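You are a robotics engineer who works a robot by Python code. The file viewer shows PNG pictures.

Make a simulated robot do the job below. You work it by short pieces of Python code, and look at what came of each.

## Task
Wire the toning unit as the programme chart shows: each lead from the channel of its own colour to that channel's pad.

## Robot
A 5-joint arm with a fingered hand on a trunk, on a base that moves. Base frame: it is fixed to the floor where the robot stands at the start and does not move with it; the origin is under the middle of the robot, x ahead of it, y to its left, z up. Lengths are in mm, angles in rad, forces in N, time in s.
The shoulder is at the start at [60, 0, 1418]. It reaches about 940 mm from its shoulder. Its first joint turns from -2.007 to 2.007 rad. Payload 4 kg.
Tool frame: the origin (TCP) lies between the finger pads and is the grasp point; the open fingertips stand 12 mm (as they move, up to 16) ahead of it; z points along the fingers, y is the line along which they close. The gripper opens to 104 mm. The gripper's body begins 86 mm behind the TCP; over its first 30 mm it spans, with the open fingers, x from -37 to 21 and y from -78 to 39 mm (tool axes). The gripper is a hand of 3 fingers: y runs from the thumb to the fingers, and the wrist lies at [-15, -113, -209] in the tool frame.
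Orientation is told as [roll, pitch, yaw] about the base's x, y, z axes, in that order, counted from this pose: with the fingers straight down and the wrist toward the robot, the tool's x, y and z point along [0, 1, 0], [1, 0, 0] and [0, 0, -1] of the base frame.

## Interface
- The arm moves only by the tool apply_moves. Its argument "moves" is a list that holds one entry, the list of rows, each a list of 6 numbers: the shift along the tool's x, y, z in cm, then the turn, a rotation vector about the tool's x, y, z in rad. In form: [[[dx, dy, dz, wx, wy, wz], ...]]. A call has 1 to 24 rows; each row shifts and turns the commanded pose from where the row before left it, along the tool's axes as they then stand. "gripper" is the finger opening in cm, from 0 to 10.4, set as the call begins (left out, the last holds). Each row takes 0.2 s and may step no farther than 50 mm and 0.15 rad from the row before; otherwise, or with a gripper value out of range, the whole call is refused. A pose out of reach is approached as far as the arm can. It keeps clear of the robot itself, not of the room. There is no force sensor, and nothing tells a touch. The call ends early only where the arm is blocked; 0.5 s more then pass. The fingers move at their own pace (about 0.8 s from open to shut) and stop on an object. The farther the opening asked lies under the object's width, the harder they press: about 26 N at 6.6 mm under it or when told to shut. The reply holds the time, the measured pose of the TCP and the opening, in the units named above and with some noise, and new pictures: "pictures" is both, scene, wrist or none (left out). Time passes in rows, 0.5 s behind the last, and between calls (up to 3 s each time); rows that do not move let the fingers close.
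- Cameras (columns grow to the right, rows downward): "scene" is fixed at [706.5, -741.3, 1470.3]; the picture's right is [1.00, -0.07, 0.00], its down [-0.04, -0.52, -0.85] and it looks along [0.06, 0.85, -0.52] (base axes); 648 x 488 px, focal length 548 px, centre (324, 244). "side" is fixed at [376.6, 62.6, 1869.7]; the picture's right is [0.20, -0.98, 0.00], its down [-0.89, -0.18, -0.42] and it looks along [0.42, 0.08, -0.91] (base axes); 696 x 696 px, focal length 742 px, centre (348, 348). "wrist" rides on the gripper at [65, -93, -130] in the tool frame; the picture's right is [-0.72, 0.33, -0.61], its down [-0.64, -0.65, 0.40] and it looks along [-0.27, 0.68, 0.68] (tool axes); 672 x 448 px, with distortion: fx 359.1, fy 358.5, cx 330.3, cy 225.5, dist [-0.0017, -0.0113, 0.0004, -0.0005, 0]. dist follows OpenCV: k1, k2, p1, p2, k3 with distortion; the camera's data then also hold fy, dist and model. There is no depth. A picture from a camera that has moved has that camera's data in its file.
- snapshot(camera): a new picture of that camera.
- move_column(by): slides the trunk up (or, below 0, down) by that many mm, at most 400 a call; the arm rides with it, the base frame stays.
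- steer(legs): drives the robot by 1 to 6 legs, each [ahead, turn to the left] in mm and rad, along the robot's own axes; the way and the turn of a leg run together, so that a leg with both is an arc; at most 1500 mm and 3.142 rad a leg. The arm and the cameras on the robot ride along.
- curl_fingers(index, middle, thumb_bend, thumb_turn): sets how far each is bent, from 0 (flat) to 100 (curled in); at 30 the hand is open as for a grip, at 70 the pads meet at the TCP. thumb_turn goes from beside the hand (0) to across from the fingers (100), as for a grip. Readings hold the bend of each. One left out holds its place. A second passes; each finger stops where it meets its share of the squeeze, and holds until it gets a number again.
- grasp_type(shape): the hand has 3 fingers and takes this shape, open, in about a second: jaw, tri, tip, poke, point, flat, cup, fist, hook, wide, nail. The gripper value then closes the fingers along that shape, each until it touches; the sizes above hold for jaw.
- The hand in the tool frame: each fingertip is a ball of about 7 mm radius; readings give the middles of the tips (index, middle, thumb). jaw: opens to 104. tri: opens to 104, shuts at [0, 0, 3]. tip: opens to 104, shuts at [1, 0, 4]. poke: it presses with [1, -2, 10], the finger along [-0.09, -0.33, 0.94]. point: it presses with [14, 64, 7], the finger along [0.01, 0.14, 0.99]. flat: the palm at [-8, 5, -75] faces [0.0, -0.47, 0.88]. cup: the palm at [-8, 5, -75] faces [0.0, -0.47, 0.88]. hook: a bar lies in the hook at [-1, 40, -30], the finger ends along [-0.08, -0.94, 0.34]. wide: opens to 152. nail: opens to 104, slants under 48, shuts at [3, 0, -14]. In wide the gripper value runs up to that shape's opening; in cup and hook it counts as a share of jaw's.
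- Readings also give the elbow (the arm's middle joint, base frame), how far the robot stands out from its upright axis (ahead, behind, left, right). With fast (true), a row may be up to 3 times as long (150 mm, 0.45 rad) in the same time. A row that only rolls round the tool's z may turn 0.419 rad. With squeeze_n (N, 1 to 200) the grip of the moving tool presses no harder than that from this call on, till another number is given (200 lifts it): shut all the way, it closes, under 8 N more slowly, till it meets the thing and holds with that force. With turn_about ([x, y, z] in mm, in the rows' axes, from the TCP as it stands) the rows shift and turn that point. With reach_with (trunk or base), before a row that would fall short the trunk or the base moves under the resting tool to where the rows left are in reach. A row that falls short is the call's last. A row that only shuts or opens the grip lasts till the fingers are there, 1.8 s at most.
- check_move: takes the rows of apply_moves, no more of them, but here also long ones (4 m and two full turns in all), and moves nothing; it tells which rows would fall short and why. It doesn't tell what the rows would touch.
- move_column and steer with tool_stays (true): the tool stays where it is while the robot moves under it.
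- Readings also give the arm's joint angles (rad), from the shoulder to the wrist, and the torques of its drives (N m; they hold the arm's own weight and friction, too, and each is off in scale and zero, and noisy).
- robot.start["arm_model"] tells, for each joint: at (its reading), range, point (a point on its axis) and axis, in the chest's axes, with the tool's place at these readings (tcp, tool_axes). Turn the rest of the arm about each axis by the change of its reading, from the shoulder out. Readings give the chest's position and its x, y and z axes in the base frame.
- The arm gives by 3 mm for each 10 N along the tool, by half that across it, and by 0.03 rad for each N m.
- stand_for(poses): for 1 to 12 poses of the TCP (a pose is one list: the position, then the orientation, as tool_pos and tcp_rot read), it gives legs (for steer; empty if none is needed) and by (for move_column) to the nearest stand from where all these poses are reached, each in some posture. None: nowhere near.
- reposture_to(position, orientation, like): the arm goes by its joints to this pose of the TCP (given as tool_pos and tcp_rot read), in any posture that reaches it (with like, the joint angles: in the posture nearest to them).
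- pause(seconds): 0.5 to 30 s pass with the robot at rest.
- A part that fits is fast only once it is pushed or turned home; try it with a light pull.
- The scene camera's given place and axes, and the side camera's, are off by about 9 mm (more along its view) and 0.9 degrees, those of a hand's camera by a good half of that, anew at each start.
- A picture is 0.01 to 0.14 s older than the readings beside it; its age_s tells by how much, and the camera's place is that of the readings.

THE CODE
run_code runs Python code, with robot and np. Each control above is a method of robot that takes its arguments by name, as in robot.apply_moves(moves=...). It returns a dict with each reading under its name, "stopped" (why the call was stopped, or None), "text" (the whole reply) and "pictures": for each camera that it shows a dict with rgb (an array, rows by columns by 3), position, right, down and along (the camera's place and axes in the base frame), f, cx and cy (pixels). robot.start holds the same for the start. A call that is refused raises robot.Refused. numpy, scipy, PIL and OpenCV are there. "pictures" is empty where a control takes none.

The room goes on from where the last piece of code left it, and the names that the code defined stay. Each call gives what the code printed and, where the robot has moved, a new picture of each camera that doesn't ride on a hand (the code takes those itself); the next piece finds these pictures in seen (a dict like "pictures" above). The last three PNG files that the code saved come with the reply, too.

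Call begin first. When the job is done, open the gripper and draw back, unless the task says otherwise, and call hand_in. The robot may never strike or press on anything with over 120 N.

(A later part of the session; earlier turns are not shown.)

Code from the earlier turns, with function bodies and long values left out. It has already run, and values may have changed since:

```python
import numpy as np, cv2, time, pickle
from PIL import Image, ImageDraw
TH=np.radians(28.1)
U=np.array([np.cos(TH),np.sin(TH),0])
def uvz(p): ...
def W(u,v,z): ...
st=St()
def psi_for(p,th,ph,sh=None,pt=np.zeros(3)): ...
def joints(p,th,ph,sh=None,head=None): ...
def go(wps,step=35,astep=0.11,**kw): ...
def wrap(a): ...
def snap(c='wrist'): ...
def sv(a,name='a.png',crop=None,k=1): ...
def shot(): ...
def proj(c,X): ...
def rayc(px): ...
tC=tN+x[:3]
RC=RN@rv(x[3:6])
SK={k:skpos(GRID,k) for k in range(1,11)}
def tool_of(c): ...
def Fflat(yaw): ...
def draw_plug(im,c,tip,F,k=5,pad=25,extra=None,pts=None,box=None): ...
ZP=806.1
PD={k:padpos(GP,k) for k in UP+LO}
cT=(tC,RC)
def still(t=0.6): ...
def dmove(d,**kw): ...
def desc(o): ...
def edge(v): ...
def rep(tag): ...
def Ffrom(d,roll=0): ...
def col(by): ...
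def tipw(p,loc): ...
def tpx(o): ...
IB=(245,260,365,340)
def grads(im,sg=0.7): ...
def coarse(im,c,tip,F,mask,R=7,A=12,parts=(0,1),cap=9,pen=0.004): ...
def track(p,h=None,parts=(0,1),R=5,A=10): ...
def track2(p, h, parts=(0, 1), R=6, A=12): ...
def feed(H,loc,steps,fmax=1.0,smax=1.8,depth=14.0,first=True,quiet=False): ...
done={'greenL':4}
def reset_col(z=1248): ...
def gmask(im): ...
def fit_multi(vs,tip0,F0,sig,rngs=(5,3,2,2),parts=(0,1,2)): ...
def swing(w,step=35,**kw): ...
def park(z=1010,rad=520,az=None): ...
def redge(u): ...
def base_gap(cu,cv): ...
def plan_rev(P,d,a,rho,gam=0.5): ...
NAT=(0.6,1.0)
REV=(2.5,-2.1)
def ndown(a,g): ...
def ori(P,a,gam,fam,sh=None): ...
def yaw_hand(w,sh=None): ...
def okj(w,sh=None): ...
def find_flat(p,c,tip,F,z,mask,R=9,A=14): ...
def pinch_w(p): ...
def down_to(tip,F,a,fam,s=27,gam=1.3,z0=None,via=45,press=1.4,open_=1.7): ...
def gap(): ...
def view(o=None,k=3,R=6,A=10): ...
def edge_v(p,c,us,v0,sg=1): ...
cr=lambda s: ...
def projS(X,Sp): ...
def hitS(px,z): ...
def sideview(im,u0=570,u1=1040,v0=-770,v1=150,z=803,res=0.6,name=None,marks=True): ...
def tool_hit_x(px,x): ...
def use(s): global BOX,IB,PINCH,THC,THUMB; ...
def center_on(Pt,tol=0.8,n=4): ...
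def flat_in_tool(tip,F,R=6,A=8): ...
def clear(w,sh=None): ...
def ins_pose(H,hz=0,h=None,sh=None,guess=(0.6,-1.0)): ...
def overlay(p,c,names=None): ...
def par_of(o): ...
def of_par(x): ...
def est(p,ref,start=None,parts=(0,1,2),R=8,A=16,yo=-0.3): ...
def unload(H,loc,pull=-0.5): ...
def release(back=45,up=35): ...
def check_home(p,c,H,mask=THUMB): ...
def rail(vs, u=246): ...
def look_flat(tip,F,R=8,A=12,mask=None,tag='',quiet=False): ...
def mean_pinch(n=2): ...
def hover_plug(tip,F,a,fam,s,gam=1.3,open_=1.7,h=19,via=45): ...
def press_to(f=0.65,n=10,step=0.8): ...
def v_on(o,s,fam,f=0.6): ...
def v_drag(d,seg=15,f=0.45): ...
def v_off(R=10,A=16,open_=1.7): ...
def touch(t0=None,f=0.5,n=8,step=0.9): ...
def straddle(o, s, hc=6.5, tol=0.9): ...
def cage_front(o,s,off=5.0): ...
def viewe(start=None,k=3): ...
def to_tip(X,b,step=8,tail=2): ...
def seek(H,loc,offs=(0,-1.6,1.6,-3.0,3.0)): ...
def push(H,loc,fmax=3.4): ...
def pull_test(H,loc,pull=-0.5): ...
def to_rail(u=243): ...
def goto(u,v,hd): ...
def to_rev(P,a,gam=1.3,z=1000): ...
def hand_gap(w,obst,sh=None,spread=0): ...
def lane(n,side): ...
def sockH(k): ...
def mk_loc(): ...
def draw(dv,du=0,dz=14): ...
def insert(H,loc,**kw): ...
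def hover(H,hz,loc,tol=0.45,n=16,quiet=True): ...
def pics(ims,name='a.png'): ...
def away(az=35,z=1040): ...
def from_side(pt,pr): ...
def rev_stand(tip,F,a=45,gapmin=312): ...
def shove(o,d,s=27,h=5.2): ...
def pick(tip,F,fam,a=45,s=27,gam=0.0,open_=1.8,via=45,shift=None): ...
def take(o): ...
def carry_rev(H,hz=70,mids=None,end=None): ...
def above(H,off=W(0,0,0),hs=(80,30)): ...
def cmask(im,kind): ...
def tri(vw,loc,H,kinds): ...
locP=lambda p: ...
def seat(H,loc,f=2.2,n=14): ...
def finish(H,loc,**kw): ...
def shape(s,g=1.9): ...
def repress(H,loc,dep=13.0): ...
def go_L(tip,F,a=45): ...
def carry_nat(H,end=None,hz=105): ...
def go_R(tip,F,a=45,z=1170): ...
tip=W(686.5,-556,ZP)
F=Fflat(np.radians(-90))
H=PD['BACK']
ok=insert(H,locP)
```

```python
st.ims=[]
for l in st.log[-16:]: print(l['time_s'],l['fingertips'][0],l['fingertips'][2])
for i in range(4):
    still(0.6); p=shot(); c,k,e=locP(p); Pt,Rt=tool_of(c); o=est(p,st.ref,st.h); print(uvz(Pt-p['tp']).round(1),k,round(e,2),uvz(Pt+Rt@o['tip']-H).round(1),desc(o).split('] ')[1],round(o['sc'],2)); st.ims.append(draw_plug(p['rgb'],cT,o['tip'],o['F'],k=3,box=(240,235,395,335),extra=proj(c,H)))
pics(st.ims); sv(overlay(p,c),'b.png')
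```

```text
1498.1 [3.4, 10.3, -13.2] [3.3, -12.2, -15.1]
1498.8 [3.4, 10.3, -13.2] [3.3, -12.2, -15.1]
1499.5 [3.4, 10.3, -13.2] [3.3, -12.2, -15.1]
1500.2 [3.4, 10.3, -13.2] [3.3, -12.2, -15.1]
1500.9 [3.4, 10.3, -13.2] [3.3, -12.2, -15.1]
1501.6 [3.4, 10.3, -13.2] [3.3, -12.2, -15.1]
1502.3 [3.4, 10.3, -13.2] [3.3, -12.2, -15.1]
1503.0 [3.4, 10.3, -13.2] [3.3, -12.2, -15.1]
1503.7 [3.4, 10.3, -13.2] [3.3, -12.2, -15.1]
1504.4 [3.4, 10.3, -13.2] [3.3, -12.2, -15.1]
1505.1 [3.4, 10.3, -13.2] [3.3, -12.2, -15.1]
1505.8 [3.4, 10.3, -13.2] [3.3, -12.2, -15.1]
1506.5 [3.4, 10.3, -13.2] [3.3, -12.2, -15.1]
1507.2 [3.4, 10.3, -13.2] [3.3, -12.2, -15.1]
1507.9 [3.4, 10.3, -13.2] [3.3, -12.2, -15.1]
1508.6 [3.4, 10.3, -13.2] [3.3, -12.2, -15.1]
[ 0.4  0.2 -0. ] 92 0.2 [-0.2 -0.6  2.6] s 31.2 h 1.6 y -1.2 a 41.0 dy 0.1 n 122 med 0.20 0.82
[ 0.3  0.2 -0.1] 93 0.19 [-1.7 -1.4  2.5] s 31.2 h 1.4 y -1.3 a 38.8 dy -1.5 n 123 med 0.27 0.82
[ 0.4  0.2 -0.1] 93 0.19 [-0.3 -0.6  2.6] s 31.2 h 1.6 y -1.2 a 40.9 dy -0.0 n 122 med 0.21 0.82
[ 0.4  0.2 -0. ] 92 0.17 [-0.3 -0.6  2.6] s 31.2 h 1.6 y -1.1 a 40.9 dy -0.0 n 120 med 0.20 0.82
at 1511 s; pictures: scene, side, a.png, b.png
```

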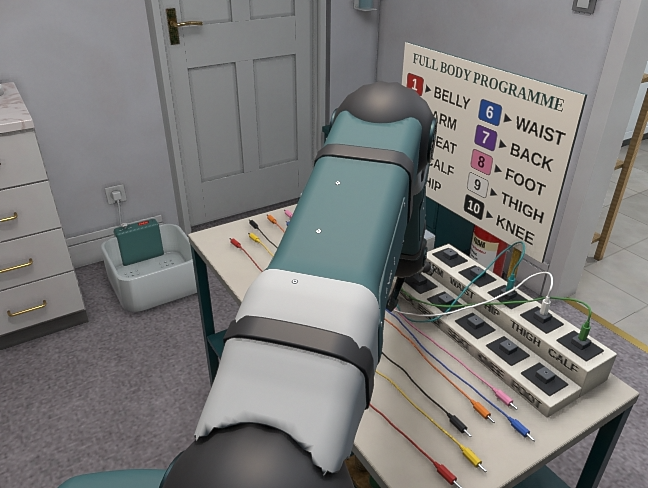

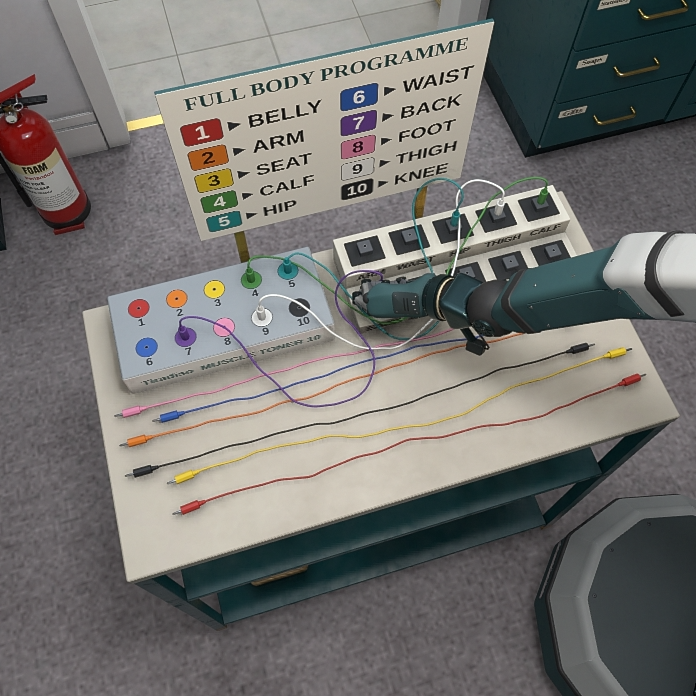

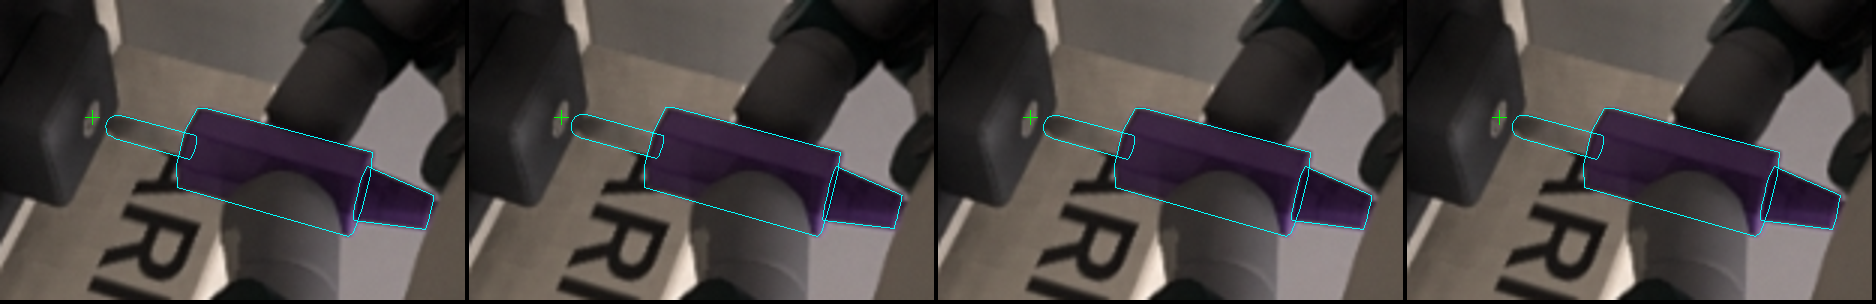

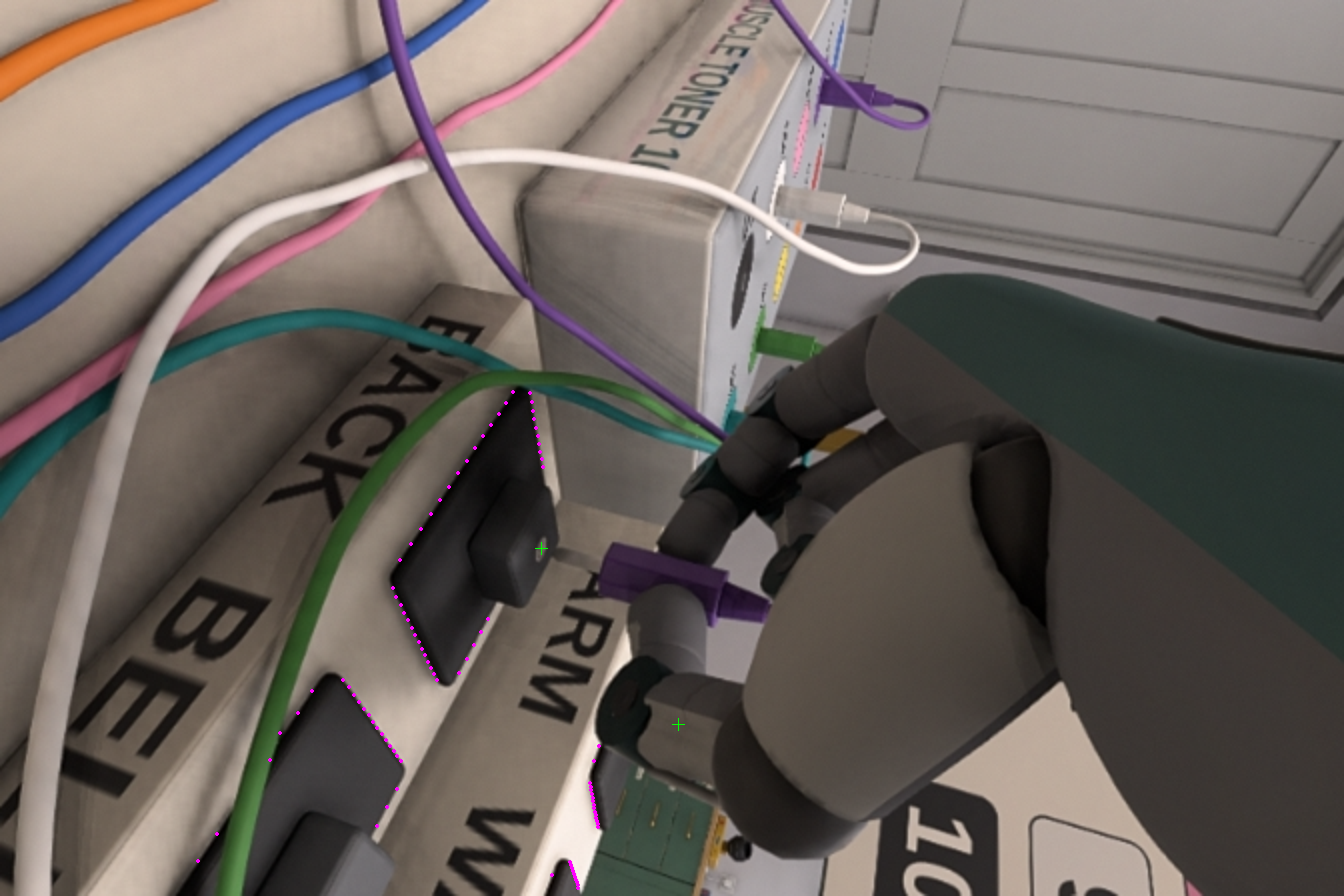

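```python
src='''
def est_avg(p,cur):
    o=est(p,st.ref,cur); q=tpx(o); hist=[h for h in getattr(st,'hist',[]) if np.linalg.norm(tpx(h)-q)<1.6 and h['t']>st.r['time_s']-40 and h['sc']>0.6]
    o['t']=st.r['time_s']; hist.append(o); st.hist=hist[-12:]
    x=np.mean([par_of(h) for h in st.hist],0); tip,F=of_par(x); D=np.linalg.norm(tip-tC)
    qs=np.mean([tpx(h) for h in st.hist[-2:]],0)
    return dict(o,tip=tC+D*(RC@rayc(qs)[0]),F=F)
def hover(H,hz,loc,tol=0.45,n=18,quiet=True):
    cur=st.h; L=[]
    for i in range(3): cur=est_avg(shot(),cur) if i or True else cur
    for i in range(n):
        p=shot(); c,k,_=loc(p); Pt,Rt=tool_of(c); o=est_avg(p,cur); T_=Pt+Rt@o['tip']; e=H+[0,0,hz]-T_
        tilt=np.degrees(np.arccos(-(Rt@o['F'][:,0])[2])); L.append('%.1f'%np.linalg.norm(e[:2]))
        msg='hover %s err %s n%d tilt %.1f %s sc %.2f'%(' '.join(L),uvz(e).round(1),k,tilt,desc(o).split('] ')[1],o['sc'])
        if o['sc']<0.6 or o['med']>0.5 or k==0: print('poor fit',msg); st.now=o; st.ims.append(draw_plug(p['rgb'],cT,o['tip'],o['F'],k=3,box=IB,extra=proj(c,H))); return p,c,None
        cur=o
        if np.linalg.norm(e[:2])<tol+0.03*i and abs(e[2])<1.3 and tilt<2.6: st.now=st.h=o; print(msg); return p,c,-e[2]+hz
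        if tilt>1.8 and i in(0,3,7,11):
            w=ins_pose(H+[0,0,hz],h=o); go([(w[0]-(Pt-st.cp),w[1],w[2])],step=6,tail=2)
        else: dmove(e*(1 if np.linalg.norm(e)>1.5 else 0.6),step=6,tail=2)
    st.now=st.h=o; print(msg); return p,c,None
'''
open('lib39.py','w').write(src); exec(src)
ok=insert(H,locP); print(ok); pics(st.ims)
```

```text
hover 1.3 0.5 0.5 err [ 0.2 -0.5  1. ] n90 tilt 1.3 s 31.0 h 1.4 y -1.6 a 41.2 dy 1.4 n 116 med 0.20 sc 0.78
off 0.0: depth 2.9 force 0.07 slip [ 0.3 -0.2  0.5] steps 4
push 4.2/0.2 4.6/0.4 5.8/0.5 6.3/0.4 7.3/0.6 8.4/0.5 9.0/0.8 9.3/0.9 9.9/1.0 10.1/1.2 10.8/1.2 11.0/1.6 11.6/1.7 13.4/1.5 14.3/1.5 14.8/1.5 15.9/1.6 16.1/1.8 16.2/1.9 16.3/2.8 slip [0.4 0.  1.6] xy [0.3 0.7]
pull -0.42 hand depth 14.3 78
seat 15.0/0.5 15.0/0.8 15.1/1.2 15.2/1.1 15.3/1.4 15.3/1.7 15.8/2.2 16.1/2.2 16.2/2.5 left 0.35
depth 13.9 tilt 2.7 n 64 med 0.31
True
at 1547 s; pictures: scene, side, a.png
```

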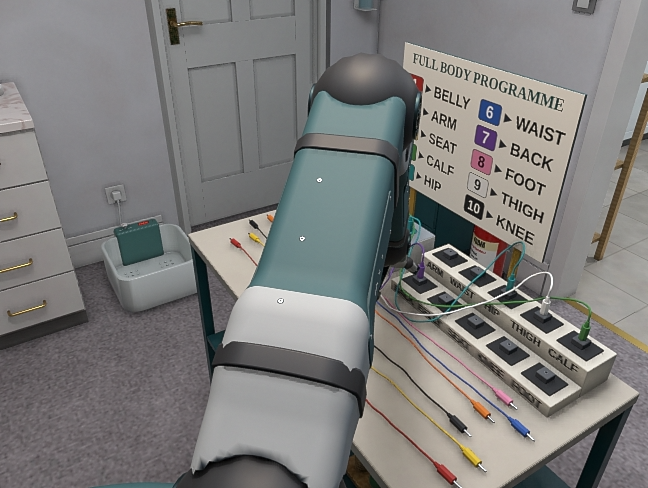

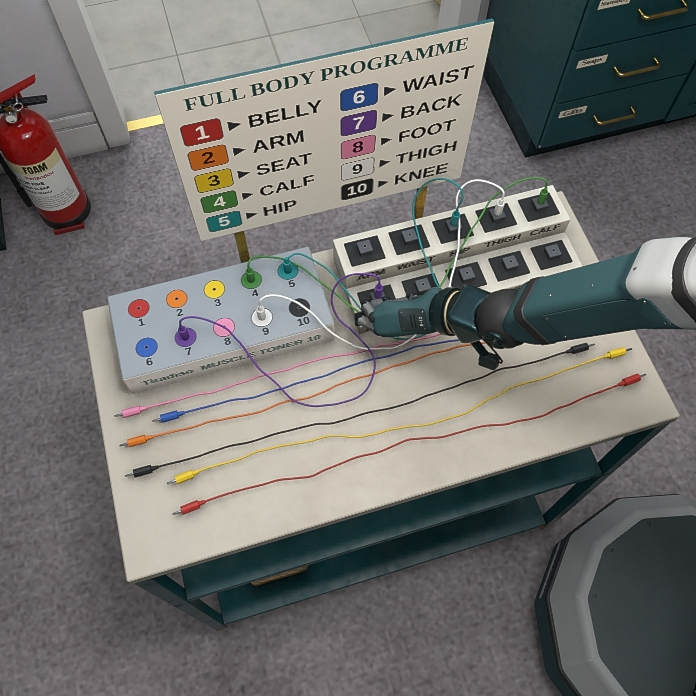

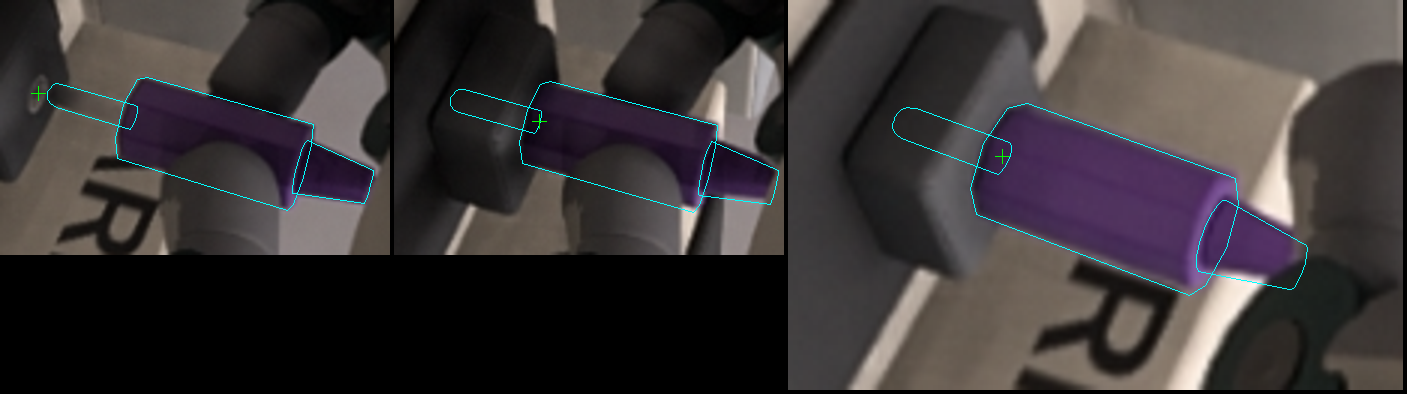

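```python
done['purpleR']='BACK'; away(az=10)
tip,F=lane('black','L'); go_L(tip,F); ok=pick(tip,F,NAT,s=29); print(ok); pics(st.ims)
```

```text
vs -432
base [ 245.1  -910.58 1147.4 ] head 91.5 []
base [ 247.03 -484.46 1146.6 ] head 89.7 []
True
skew 0.2 ok True
seen [742.9 103. ] yaw 89.0 s 30.6 h 20.0 y 10.6 a 45.0 dy 0.7 n 103 med 0.22 sc 0.81
touch 2.2/0.14 1.8/0.41 1.7/0.75
down [747.6 101.9] yaw 78.7 s 29.4 h 1.6 y -2.7 a 44.7 dy 10.7 n 121 med 0.16 sc 0.76
  gap 23.6 s 29.3 h 1.9 y -1.0 a 43.3 dy 6.3 n 114 med 0.32 sc 0.90 [3.6, 10.7, -13.1] [2.9, -12.9, -14.6]
  gap 22.4 s 29.6 h 1.6 y -0.8 a 42.9 dy 3.7 n 120 med 0.23 sc 0.88 [3.4, 10.2, -13.6] [4.1, -12.2, -16.2]
True
at 1577 s; pictures: scene, side, a.png
```

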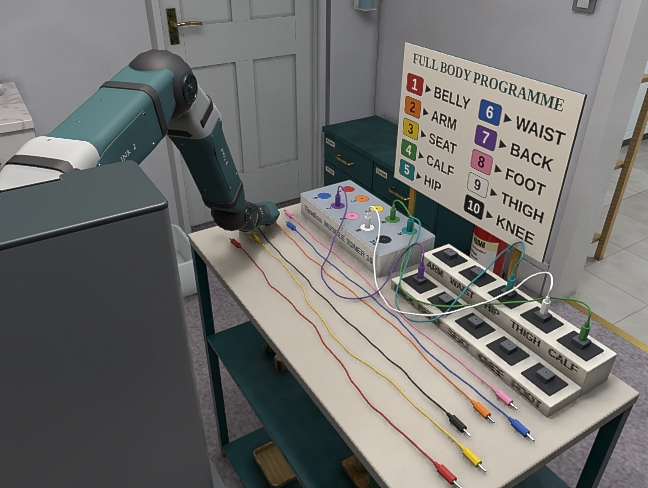

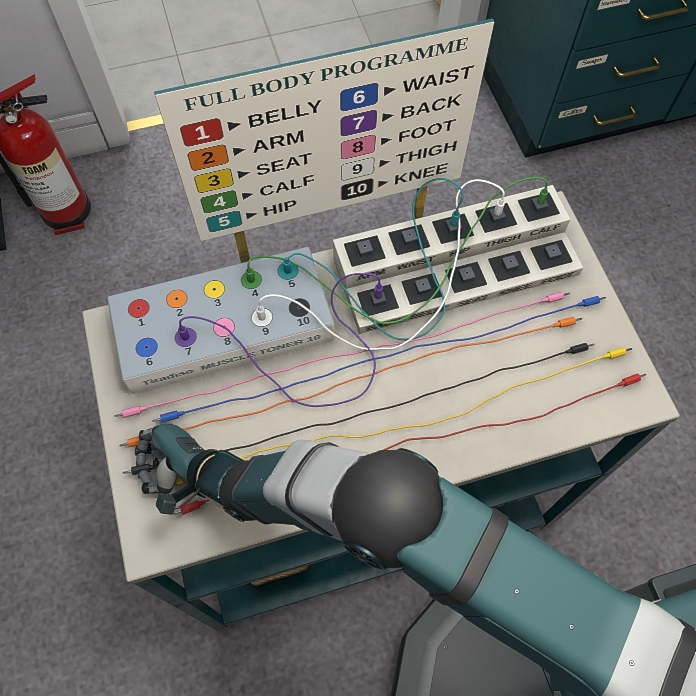

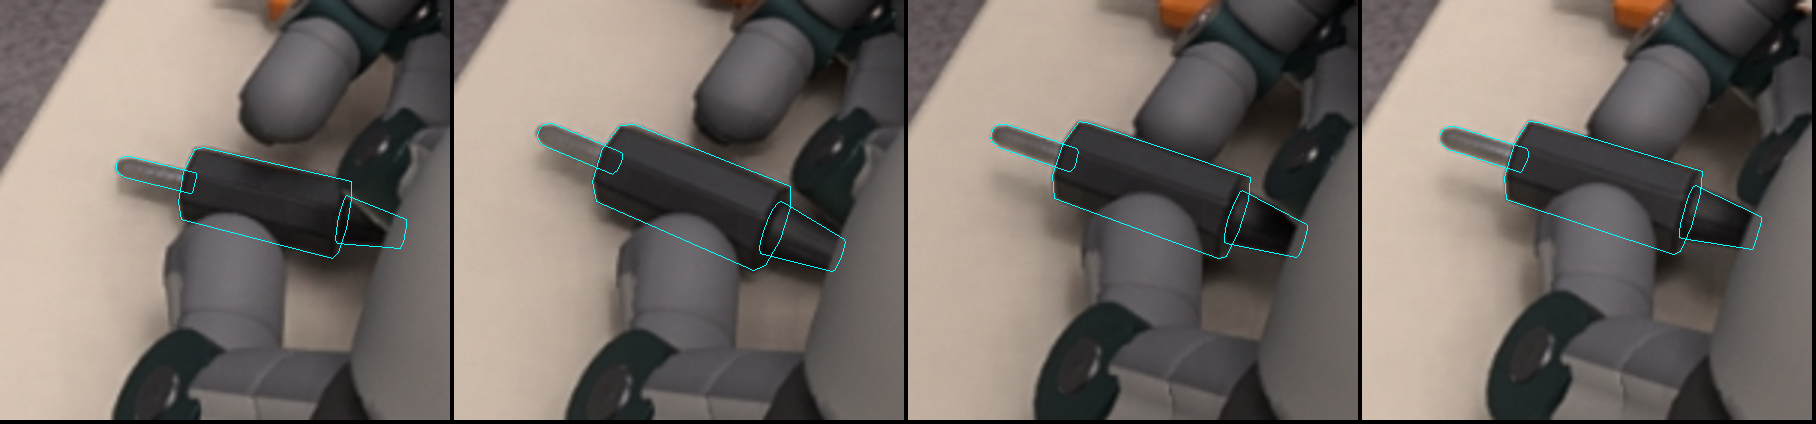

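```python
draw(35); H=sockH(10); locU=mk_loc()
def obst(): return {k:(SK[v] if isinstance(v,int) else PD[v]) for k,v in done.items()}
def scan(H,vss):
    for vs in vss:
        sh=W(uvz(st.sh)[0],vs,st.sh[2]); w=ins_pose(H,-14,sh=sh); j=joints(*w,sh=sh); print(vs,'psi %.0f'%np.degrees(psi_for(*w,sh=sh)-TH),j and round(j['D']),hand_gap(w,obst(),sh,spread=6))
scan(H,(-600,-650,-700))
if carry_nat(H,end=(770,-10)):
    rail(-660); o=viewe(); go([ins_pose(H+W(-70,0,105))],step=15); vw=above(H,hs=(90,50))
```

```text
-600 psi 31 615 (2.5, 'whiteL', 6)
-650 psi 35 641 (4.7, 'whiteL', 6)
-700 psi 37 669 (6.8, 'whiteL', 6)
psi 19 True 545 umax 946 zmin body 909 cam [ 758. -239.  913.] wrist [ 748. -251. 1029.] (-3.4, 'whiteL', 6)
  gap 20.6 s 29.7 h 1.3 y -1.4 a 40.6 dy 3.4 n 105 med 0.10 sc 0.88 [3.0, 8.8, -13.6] [3.3, -11.8, -15.7]
base [ 243.77 -726.45 1158.3 ] head 89.4 []
  gap 20.6 s 29.7 h 1.3 y -1.4 a 41.4 dy 3.8 n 106 med 0.13 sc 0.81 [3.0, 8.8, -13.6] [3.3, -11.8, -15.7]
  gap 20.6 s 29.7 h 1.3 y -1.4 a 40.8 dy 3.3 n 105 med 0.11 sc 0.89 [3.0, 8.8, -13.6] [3.3, -11.8, -15.7]
  gap 20.6 s 29.7 h 1.3 y -1.4 a 40.7 dy 3.2 n 106 med 0.09 sc 0.90 [3.0, 8.8, -13.6] [3.3, -11.8, -15.7]
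at 1595 s; pictures: scene, side, b.png
```

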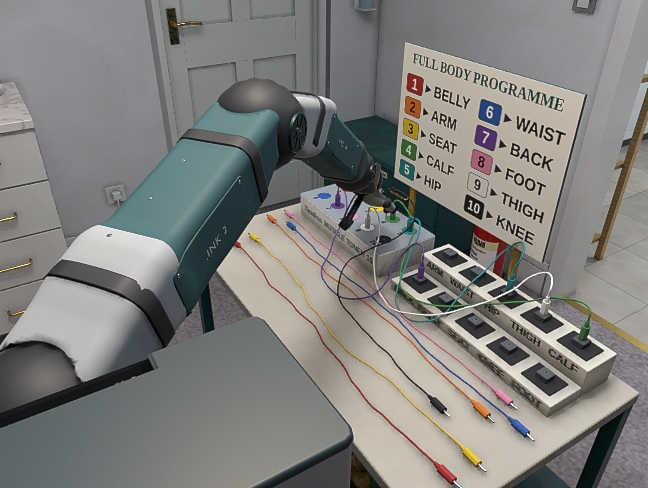

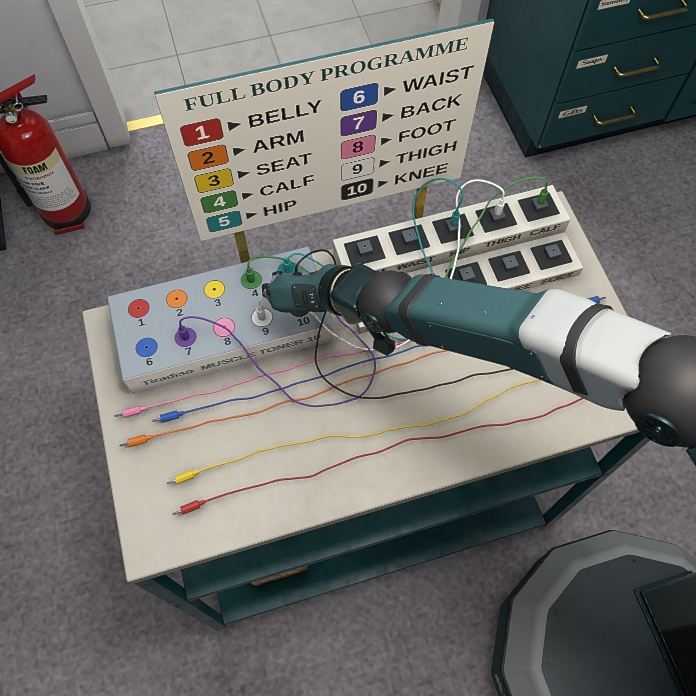

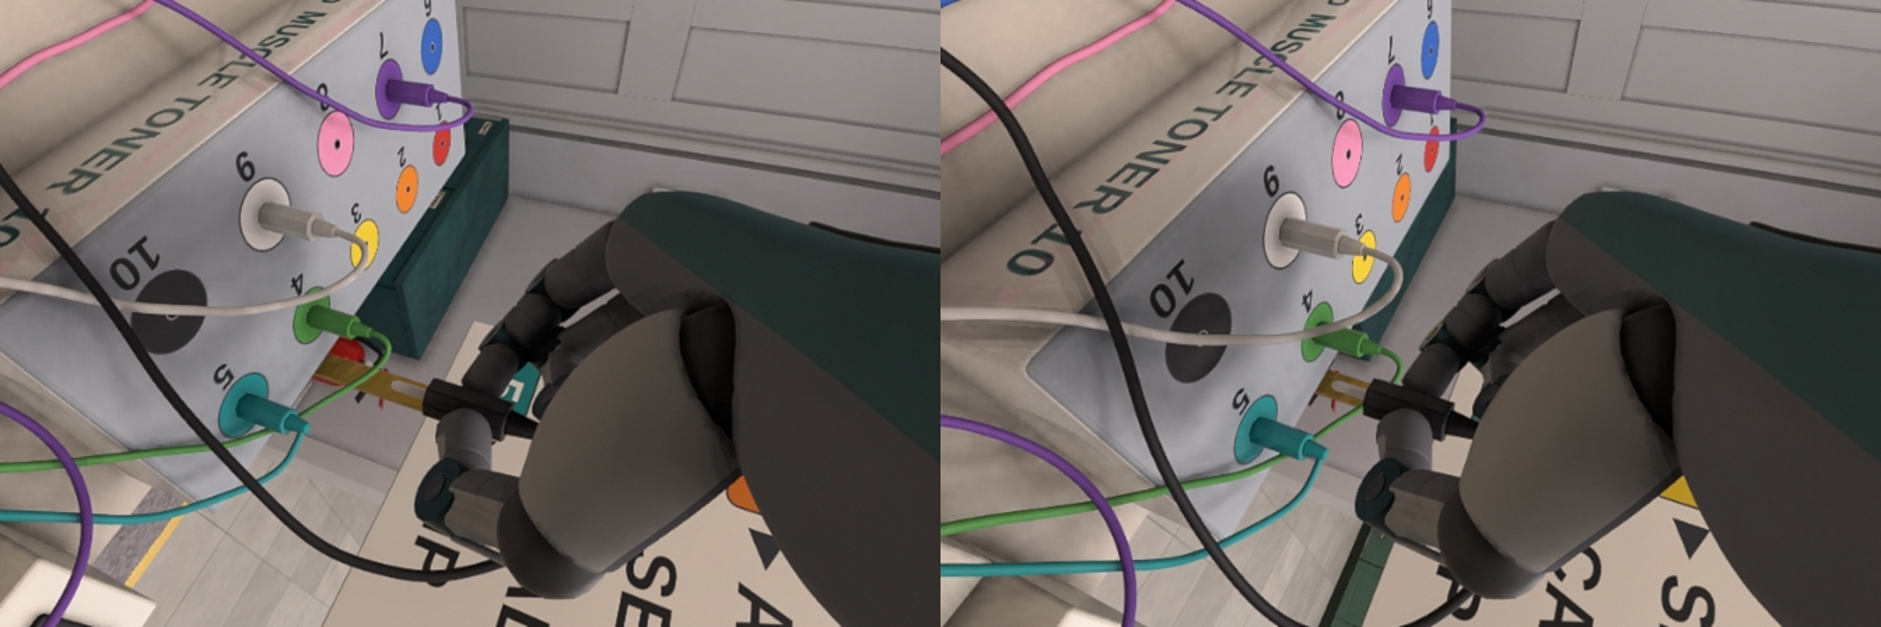

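```python
go([ins_pose(H+W(3,0,0),30),ins_pose(H,10)],step=8,tail=3)
for i in range(3):
    still(0.5); p=shot(); c,k,e=locU(p); print(uvz(tool_of(c)[0]-p['tp']),k,e)
I=Image.fromarray(p['rgb']).resize((1344,896),Image.BICUBIC); d=ImageDraw.Draw(I)
for k in SK:
    q=(proj(c,sockH(k))[0]+.5)*2; d.line((q[0]-6,q[1],q[0]+6,q[1]),fill=(0,255,0)); d.line((q[0],q[1]-6,q[0],q[1]+6),fill=(0,255,0))
I.save('b.png')
```

```text
[0.14 0.78 1.5 ] 6 0.22845072245326037
[0.13 0.77 1.5 ] 5 0.2767468227961274
[0.11 0.77 1.5 ] 6 0.24668812740441126
at 1599 s; pictures: scene, side, b.png
```

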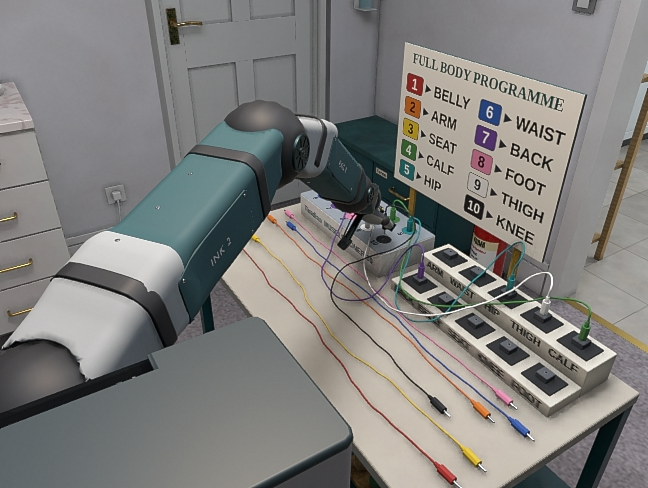

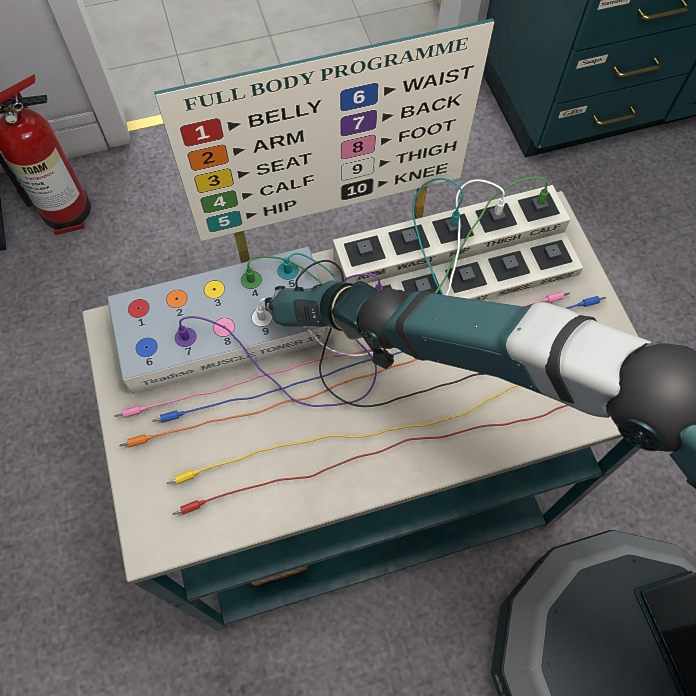

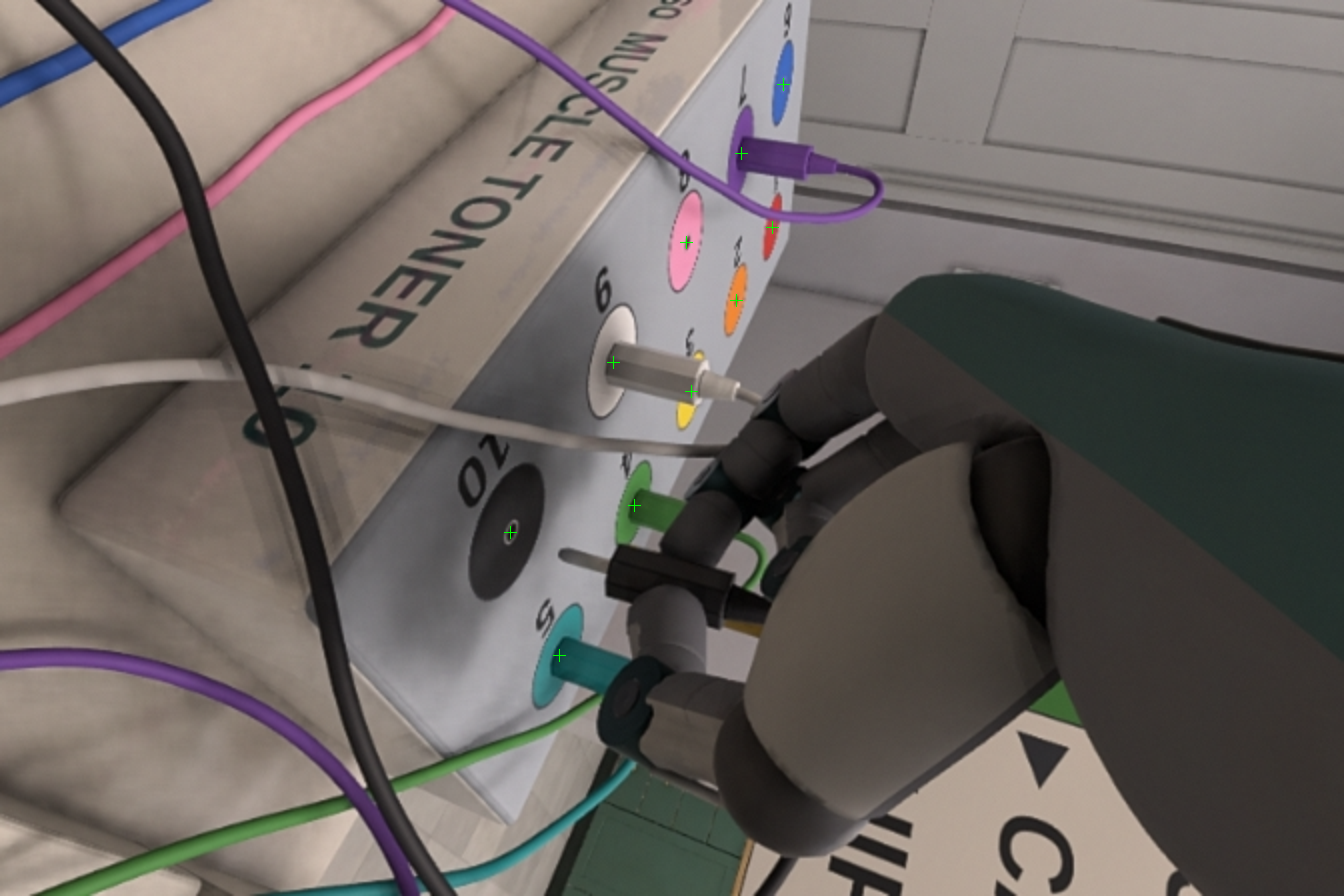

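```python
ok=insert(H,locU); print(ok); pics(st.ims)
if ok:
    done['blackL']=10; away(az=75); im=snap('side'); sideview(im,660,860,-730,-440,z=806,res=0.3,name='b.png')
```

```text
hover 1.6 0.3 err [-0.2 -0.1 -0.3] n4 tilt 0.3 s 29.5 h 1.6 y -1.1 a 41.6 dy 1.2 n 111 med 0.22 sc 0.88
off 0.0: depth 2.8 force 0.47 slip [ 0.2 -0.3  0.3] steps 4
push 4.1/0.2 4.1/1.0 5.3/0.7 5.4/0.8 7.7/0.5 8.0/0.8 8.3/0.8 8.8/1.1 8.5/1.1 9.7/1.6 10.0/1.7 10.3/2.1 10.7/2.1 11.3/2.3 11.4/2.4 13.3/1.8 14.6/2.1 15.5/2.4 slip [ 0.4 -0.3  1.1] xy [-0.1  0.6]
pull -1.09 hand depth 13.2 2
seat 14.6/1.0 14.8/1.1 14.4/1.3 14.9/1.8 14.7/2.1 14.4/2.1 14.9/2.3 left 0.38
depth 13.8 tilt 1.2 n 66 med 0.05
True
at 1638 s; pictures: scene, side, a.png, b.png
```

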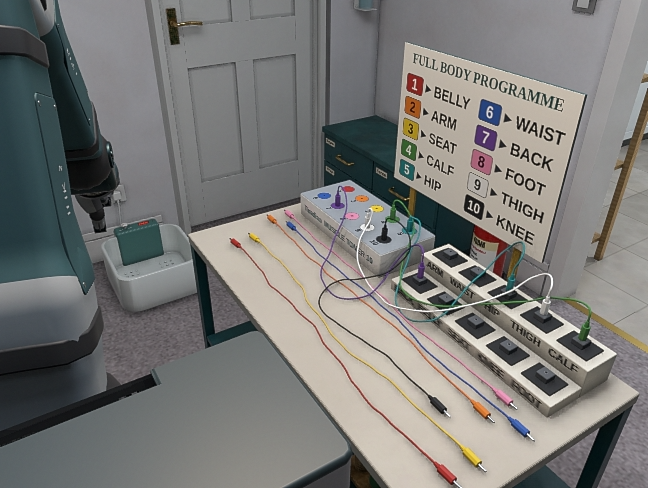

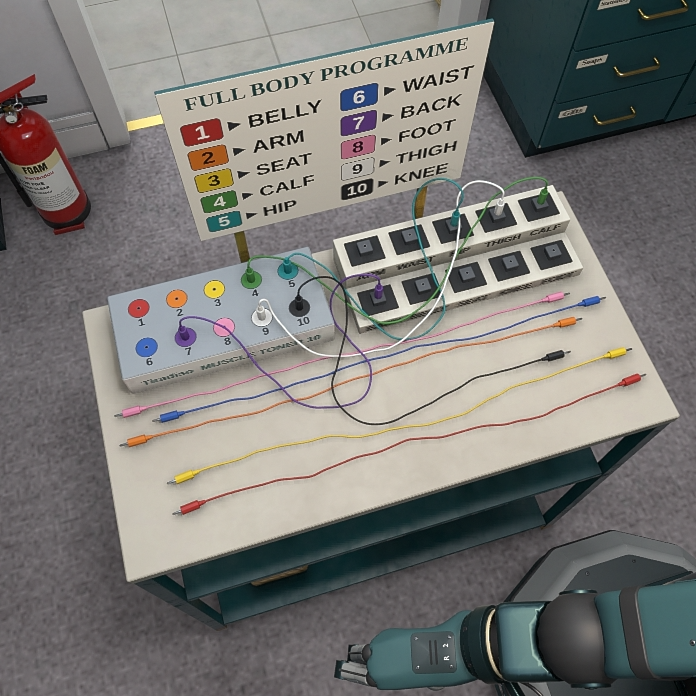

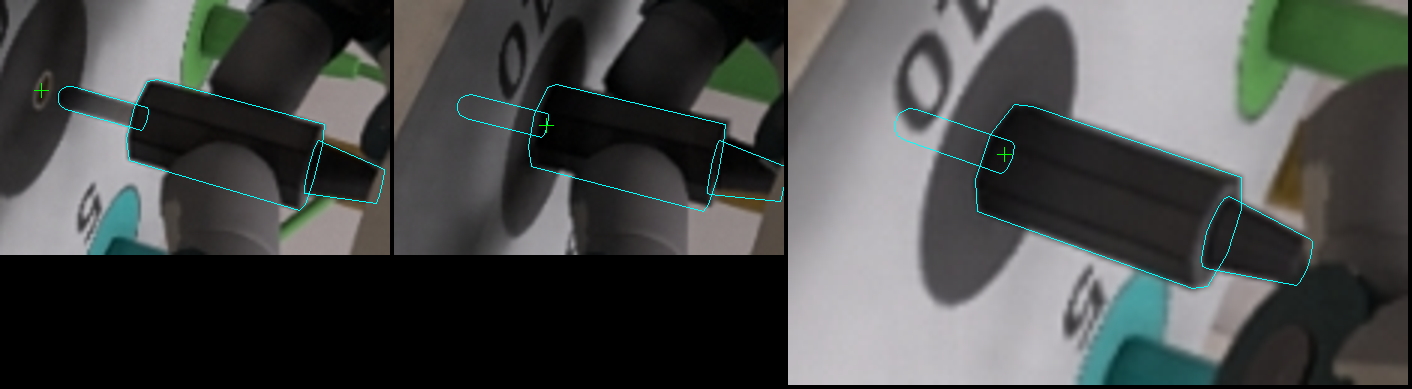

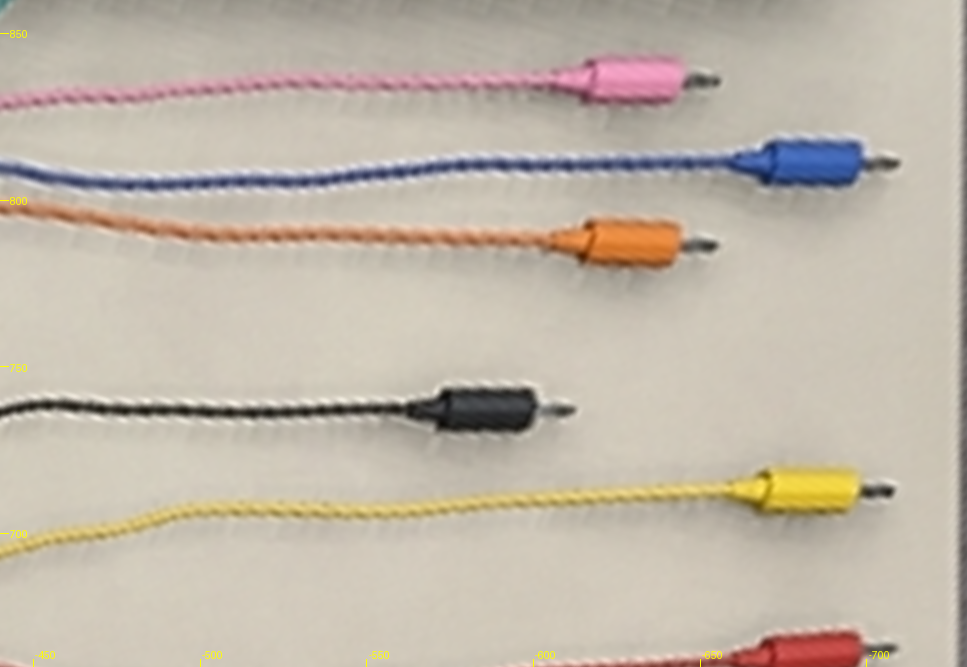

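```python
tip=W(737,-613,ZP); F=Fflat(np.radians(-90)); go_R(tip,F,z=1160); ok=(not st.bad) and pick(tip,F,REV,s=29); print(ok); pics(st.ims)
H=PD['KNEE']
if ok and carry_rev(H,end=(815,-575)): vw=above(H,hs=(80,35))
```

```text
stand [ 337. -920.   43.] rho 645 gap 314
base [  245.03 -1009.85  1136.6 ] head 90.3 []
base [ 336.82 -921.8  1137.2 ] head 44.8 []
skew -0.3 ok True
seen [ 737. -612.] yaw -91.1 s 30.5 h 17.6 y 11.2 a 44.8 dy 0.8 n 117 med 0.33 sc 0.81
touch 3.4/-0.07 2.9/-0.10 2.7/-0.58 2.7/-0.59 2.4/-0.84
down [ 735.8 -615.2] yaw -98.8 s 31.4 h 2.5 y -2.7 a 44.9 dy 9.1 n 131 med 0.15 sc 0.82
  gap 22.7 s 31.0 h 1.8 y -1.5 a 44.0 dy 4.3 n 116 med 0.24 sc 0.87 [3.1, 9.5, -13.0] [1.6, -13.2, -15.4]
  gap 21.5 s 31.2 h 1.9 y -0.9 a 43.0 dy -2.1 n 116 med 0.15 sc 0.86 [3.5, 9.7, -12.1] [1.7, -11.8, -16.1]
True
psi 32 True 460 umax 937 zmin body 892 cam [ 756. -626.  887.] wrist [ 745. -651. 1001.]
  gap 21.5 s 31.1 h 1.7 y -1.1 a 38.8 dy -5.1 n 118 med 0.21 sc 0.87 [3.5, 9.7, -12.1] [1.7, -11.8, -16.1]
  gap 21.3 s 31.4 h 2.2 y -0.9 a 42.7 dy -2.6 n 121 med 0.27 sc 0.81 [3.5, 9.7, -12.1] [1.9, -11.6, -14.4]
  gap 21.3 s 31.3 h 2.0 y -0.9 a 42.5 dy -2.7 n 119 med 0.19 sc 0.86 [3.5, 9.7, -12.1] [1.9, -11.6, -14.4]
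at 1683 s; pictures: scene, side, a.png, b.png
```

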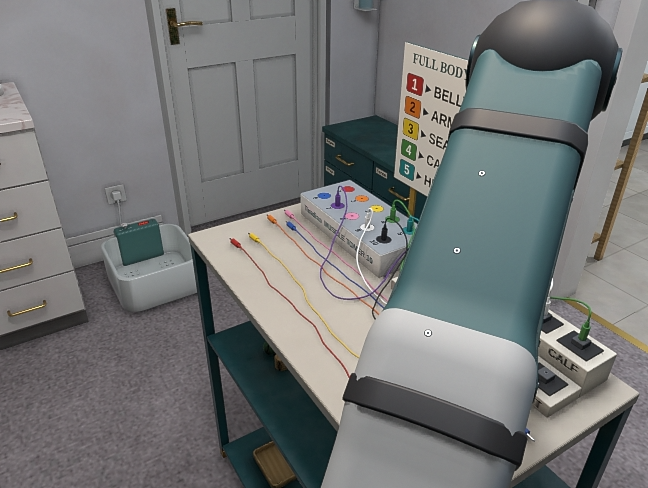

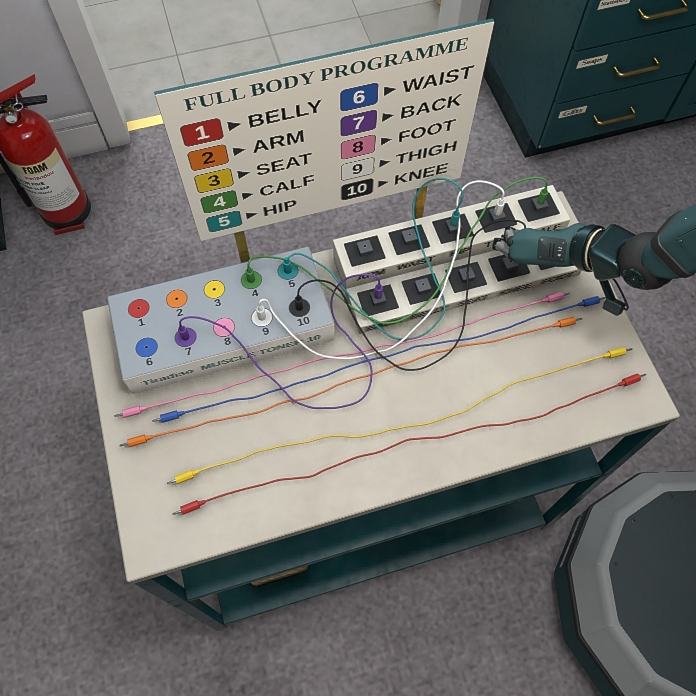

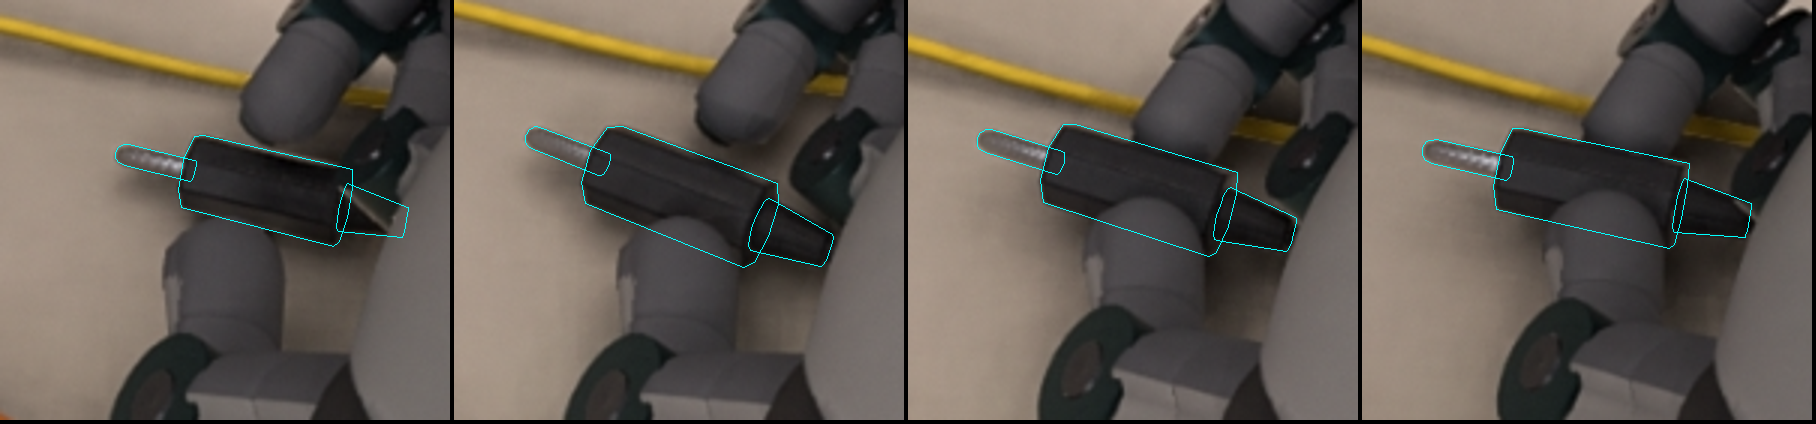

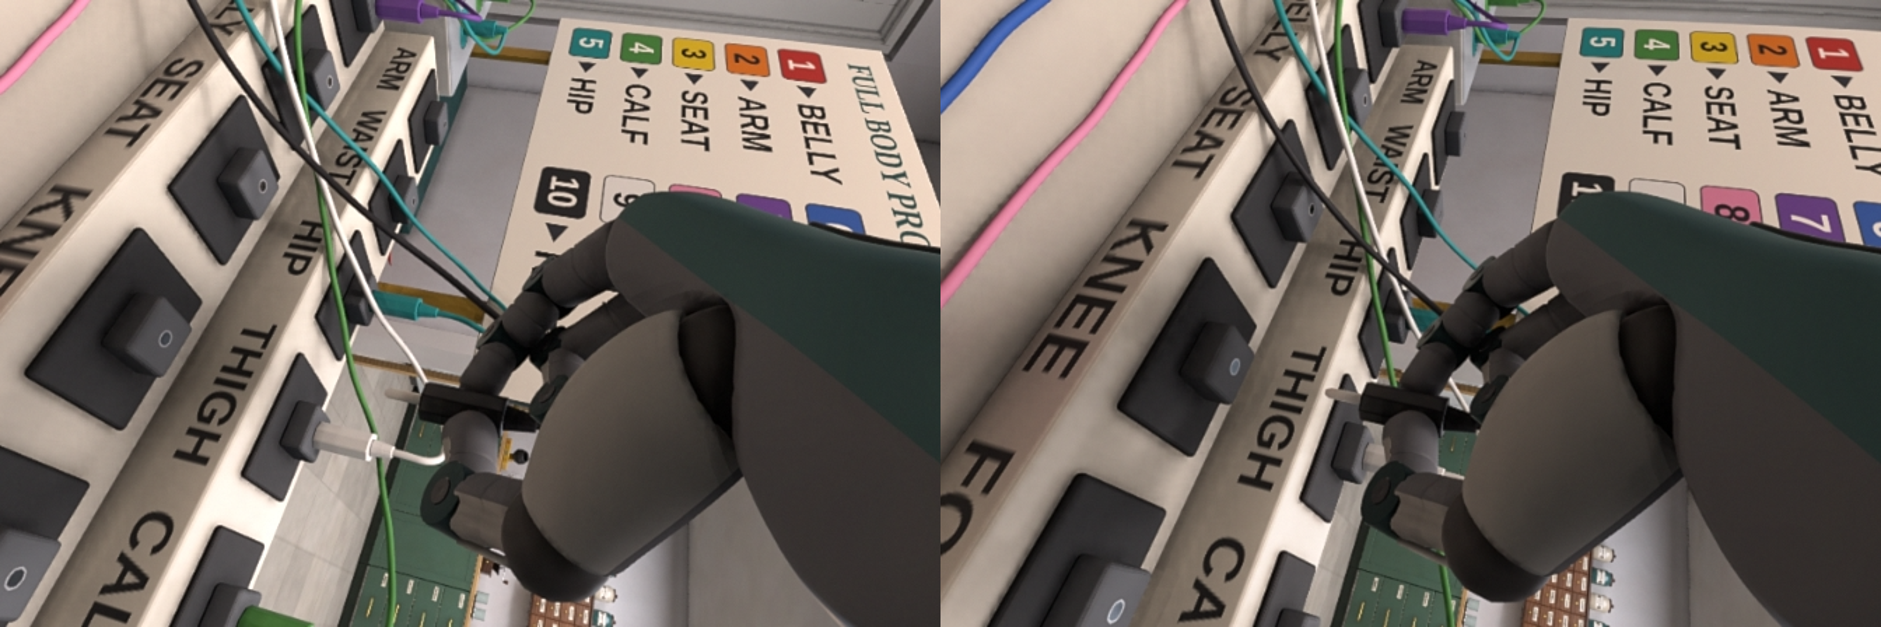

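```python
ok=insert(H,locP); print(ok); pics(st.ims)
```

```text
hover 2.5 0.4 err [-0.4  0.  -0.1] n268 tilt 0.8 s 31.3 h 2.0 y -0.9 a 42.1 dy -3.0 n 110 med 0.23 sc 0.65
off 0.0: depth 3.2 force 0.17 slip [-0.  -0.1 -0.4] steps 3
push 3.4/0.3 4.1/0.2 5.1/0.2 6.5/0.4 6.6/0.4 8.4/0.2 8.8/0.6 9.0/0.9 9.7/1.3 10.7/1.1 10.6/1.5 10.8/1.8 11.4/2.1 13.4/1.7 13.6/1.8 15.0/1.7 15.5/1.9 15.9/2.6 slip [ 0.2 -0.5  0.3] xy [0.6 0.8]
pull -0.42 hand depth 13.8 219
seat 14.9/0.6 14.9/0.8 15.0/1.2 15.2/1.6 15.4/2.0 15.5/2.2 left 0.18
depth 13.7 tilt 1.2 n 66 med 0.22
True
at 1716 s; pictures: scene, side, a.png
```

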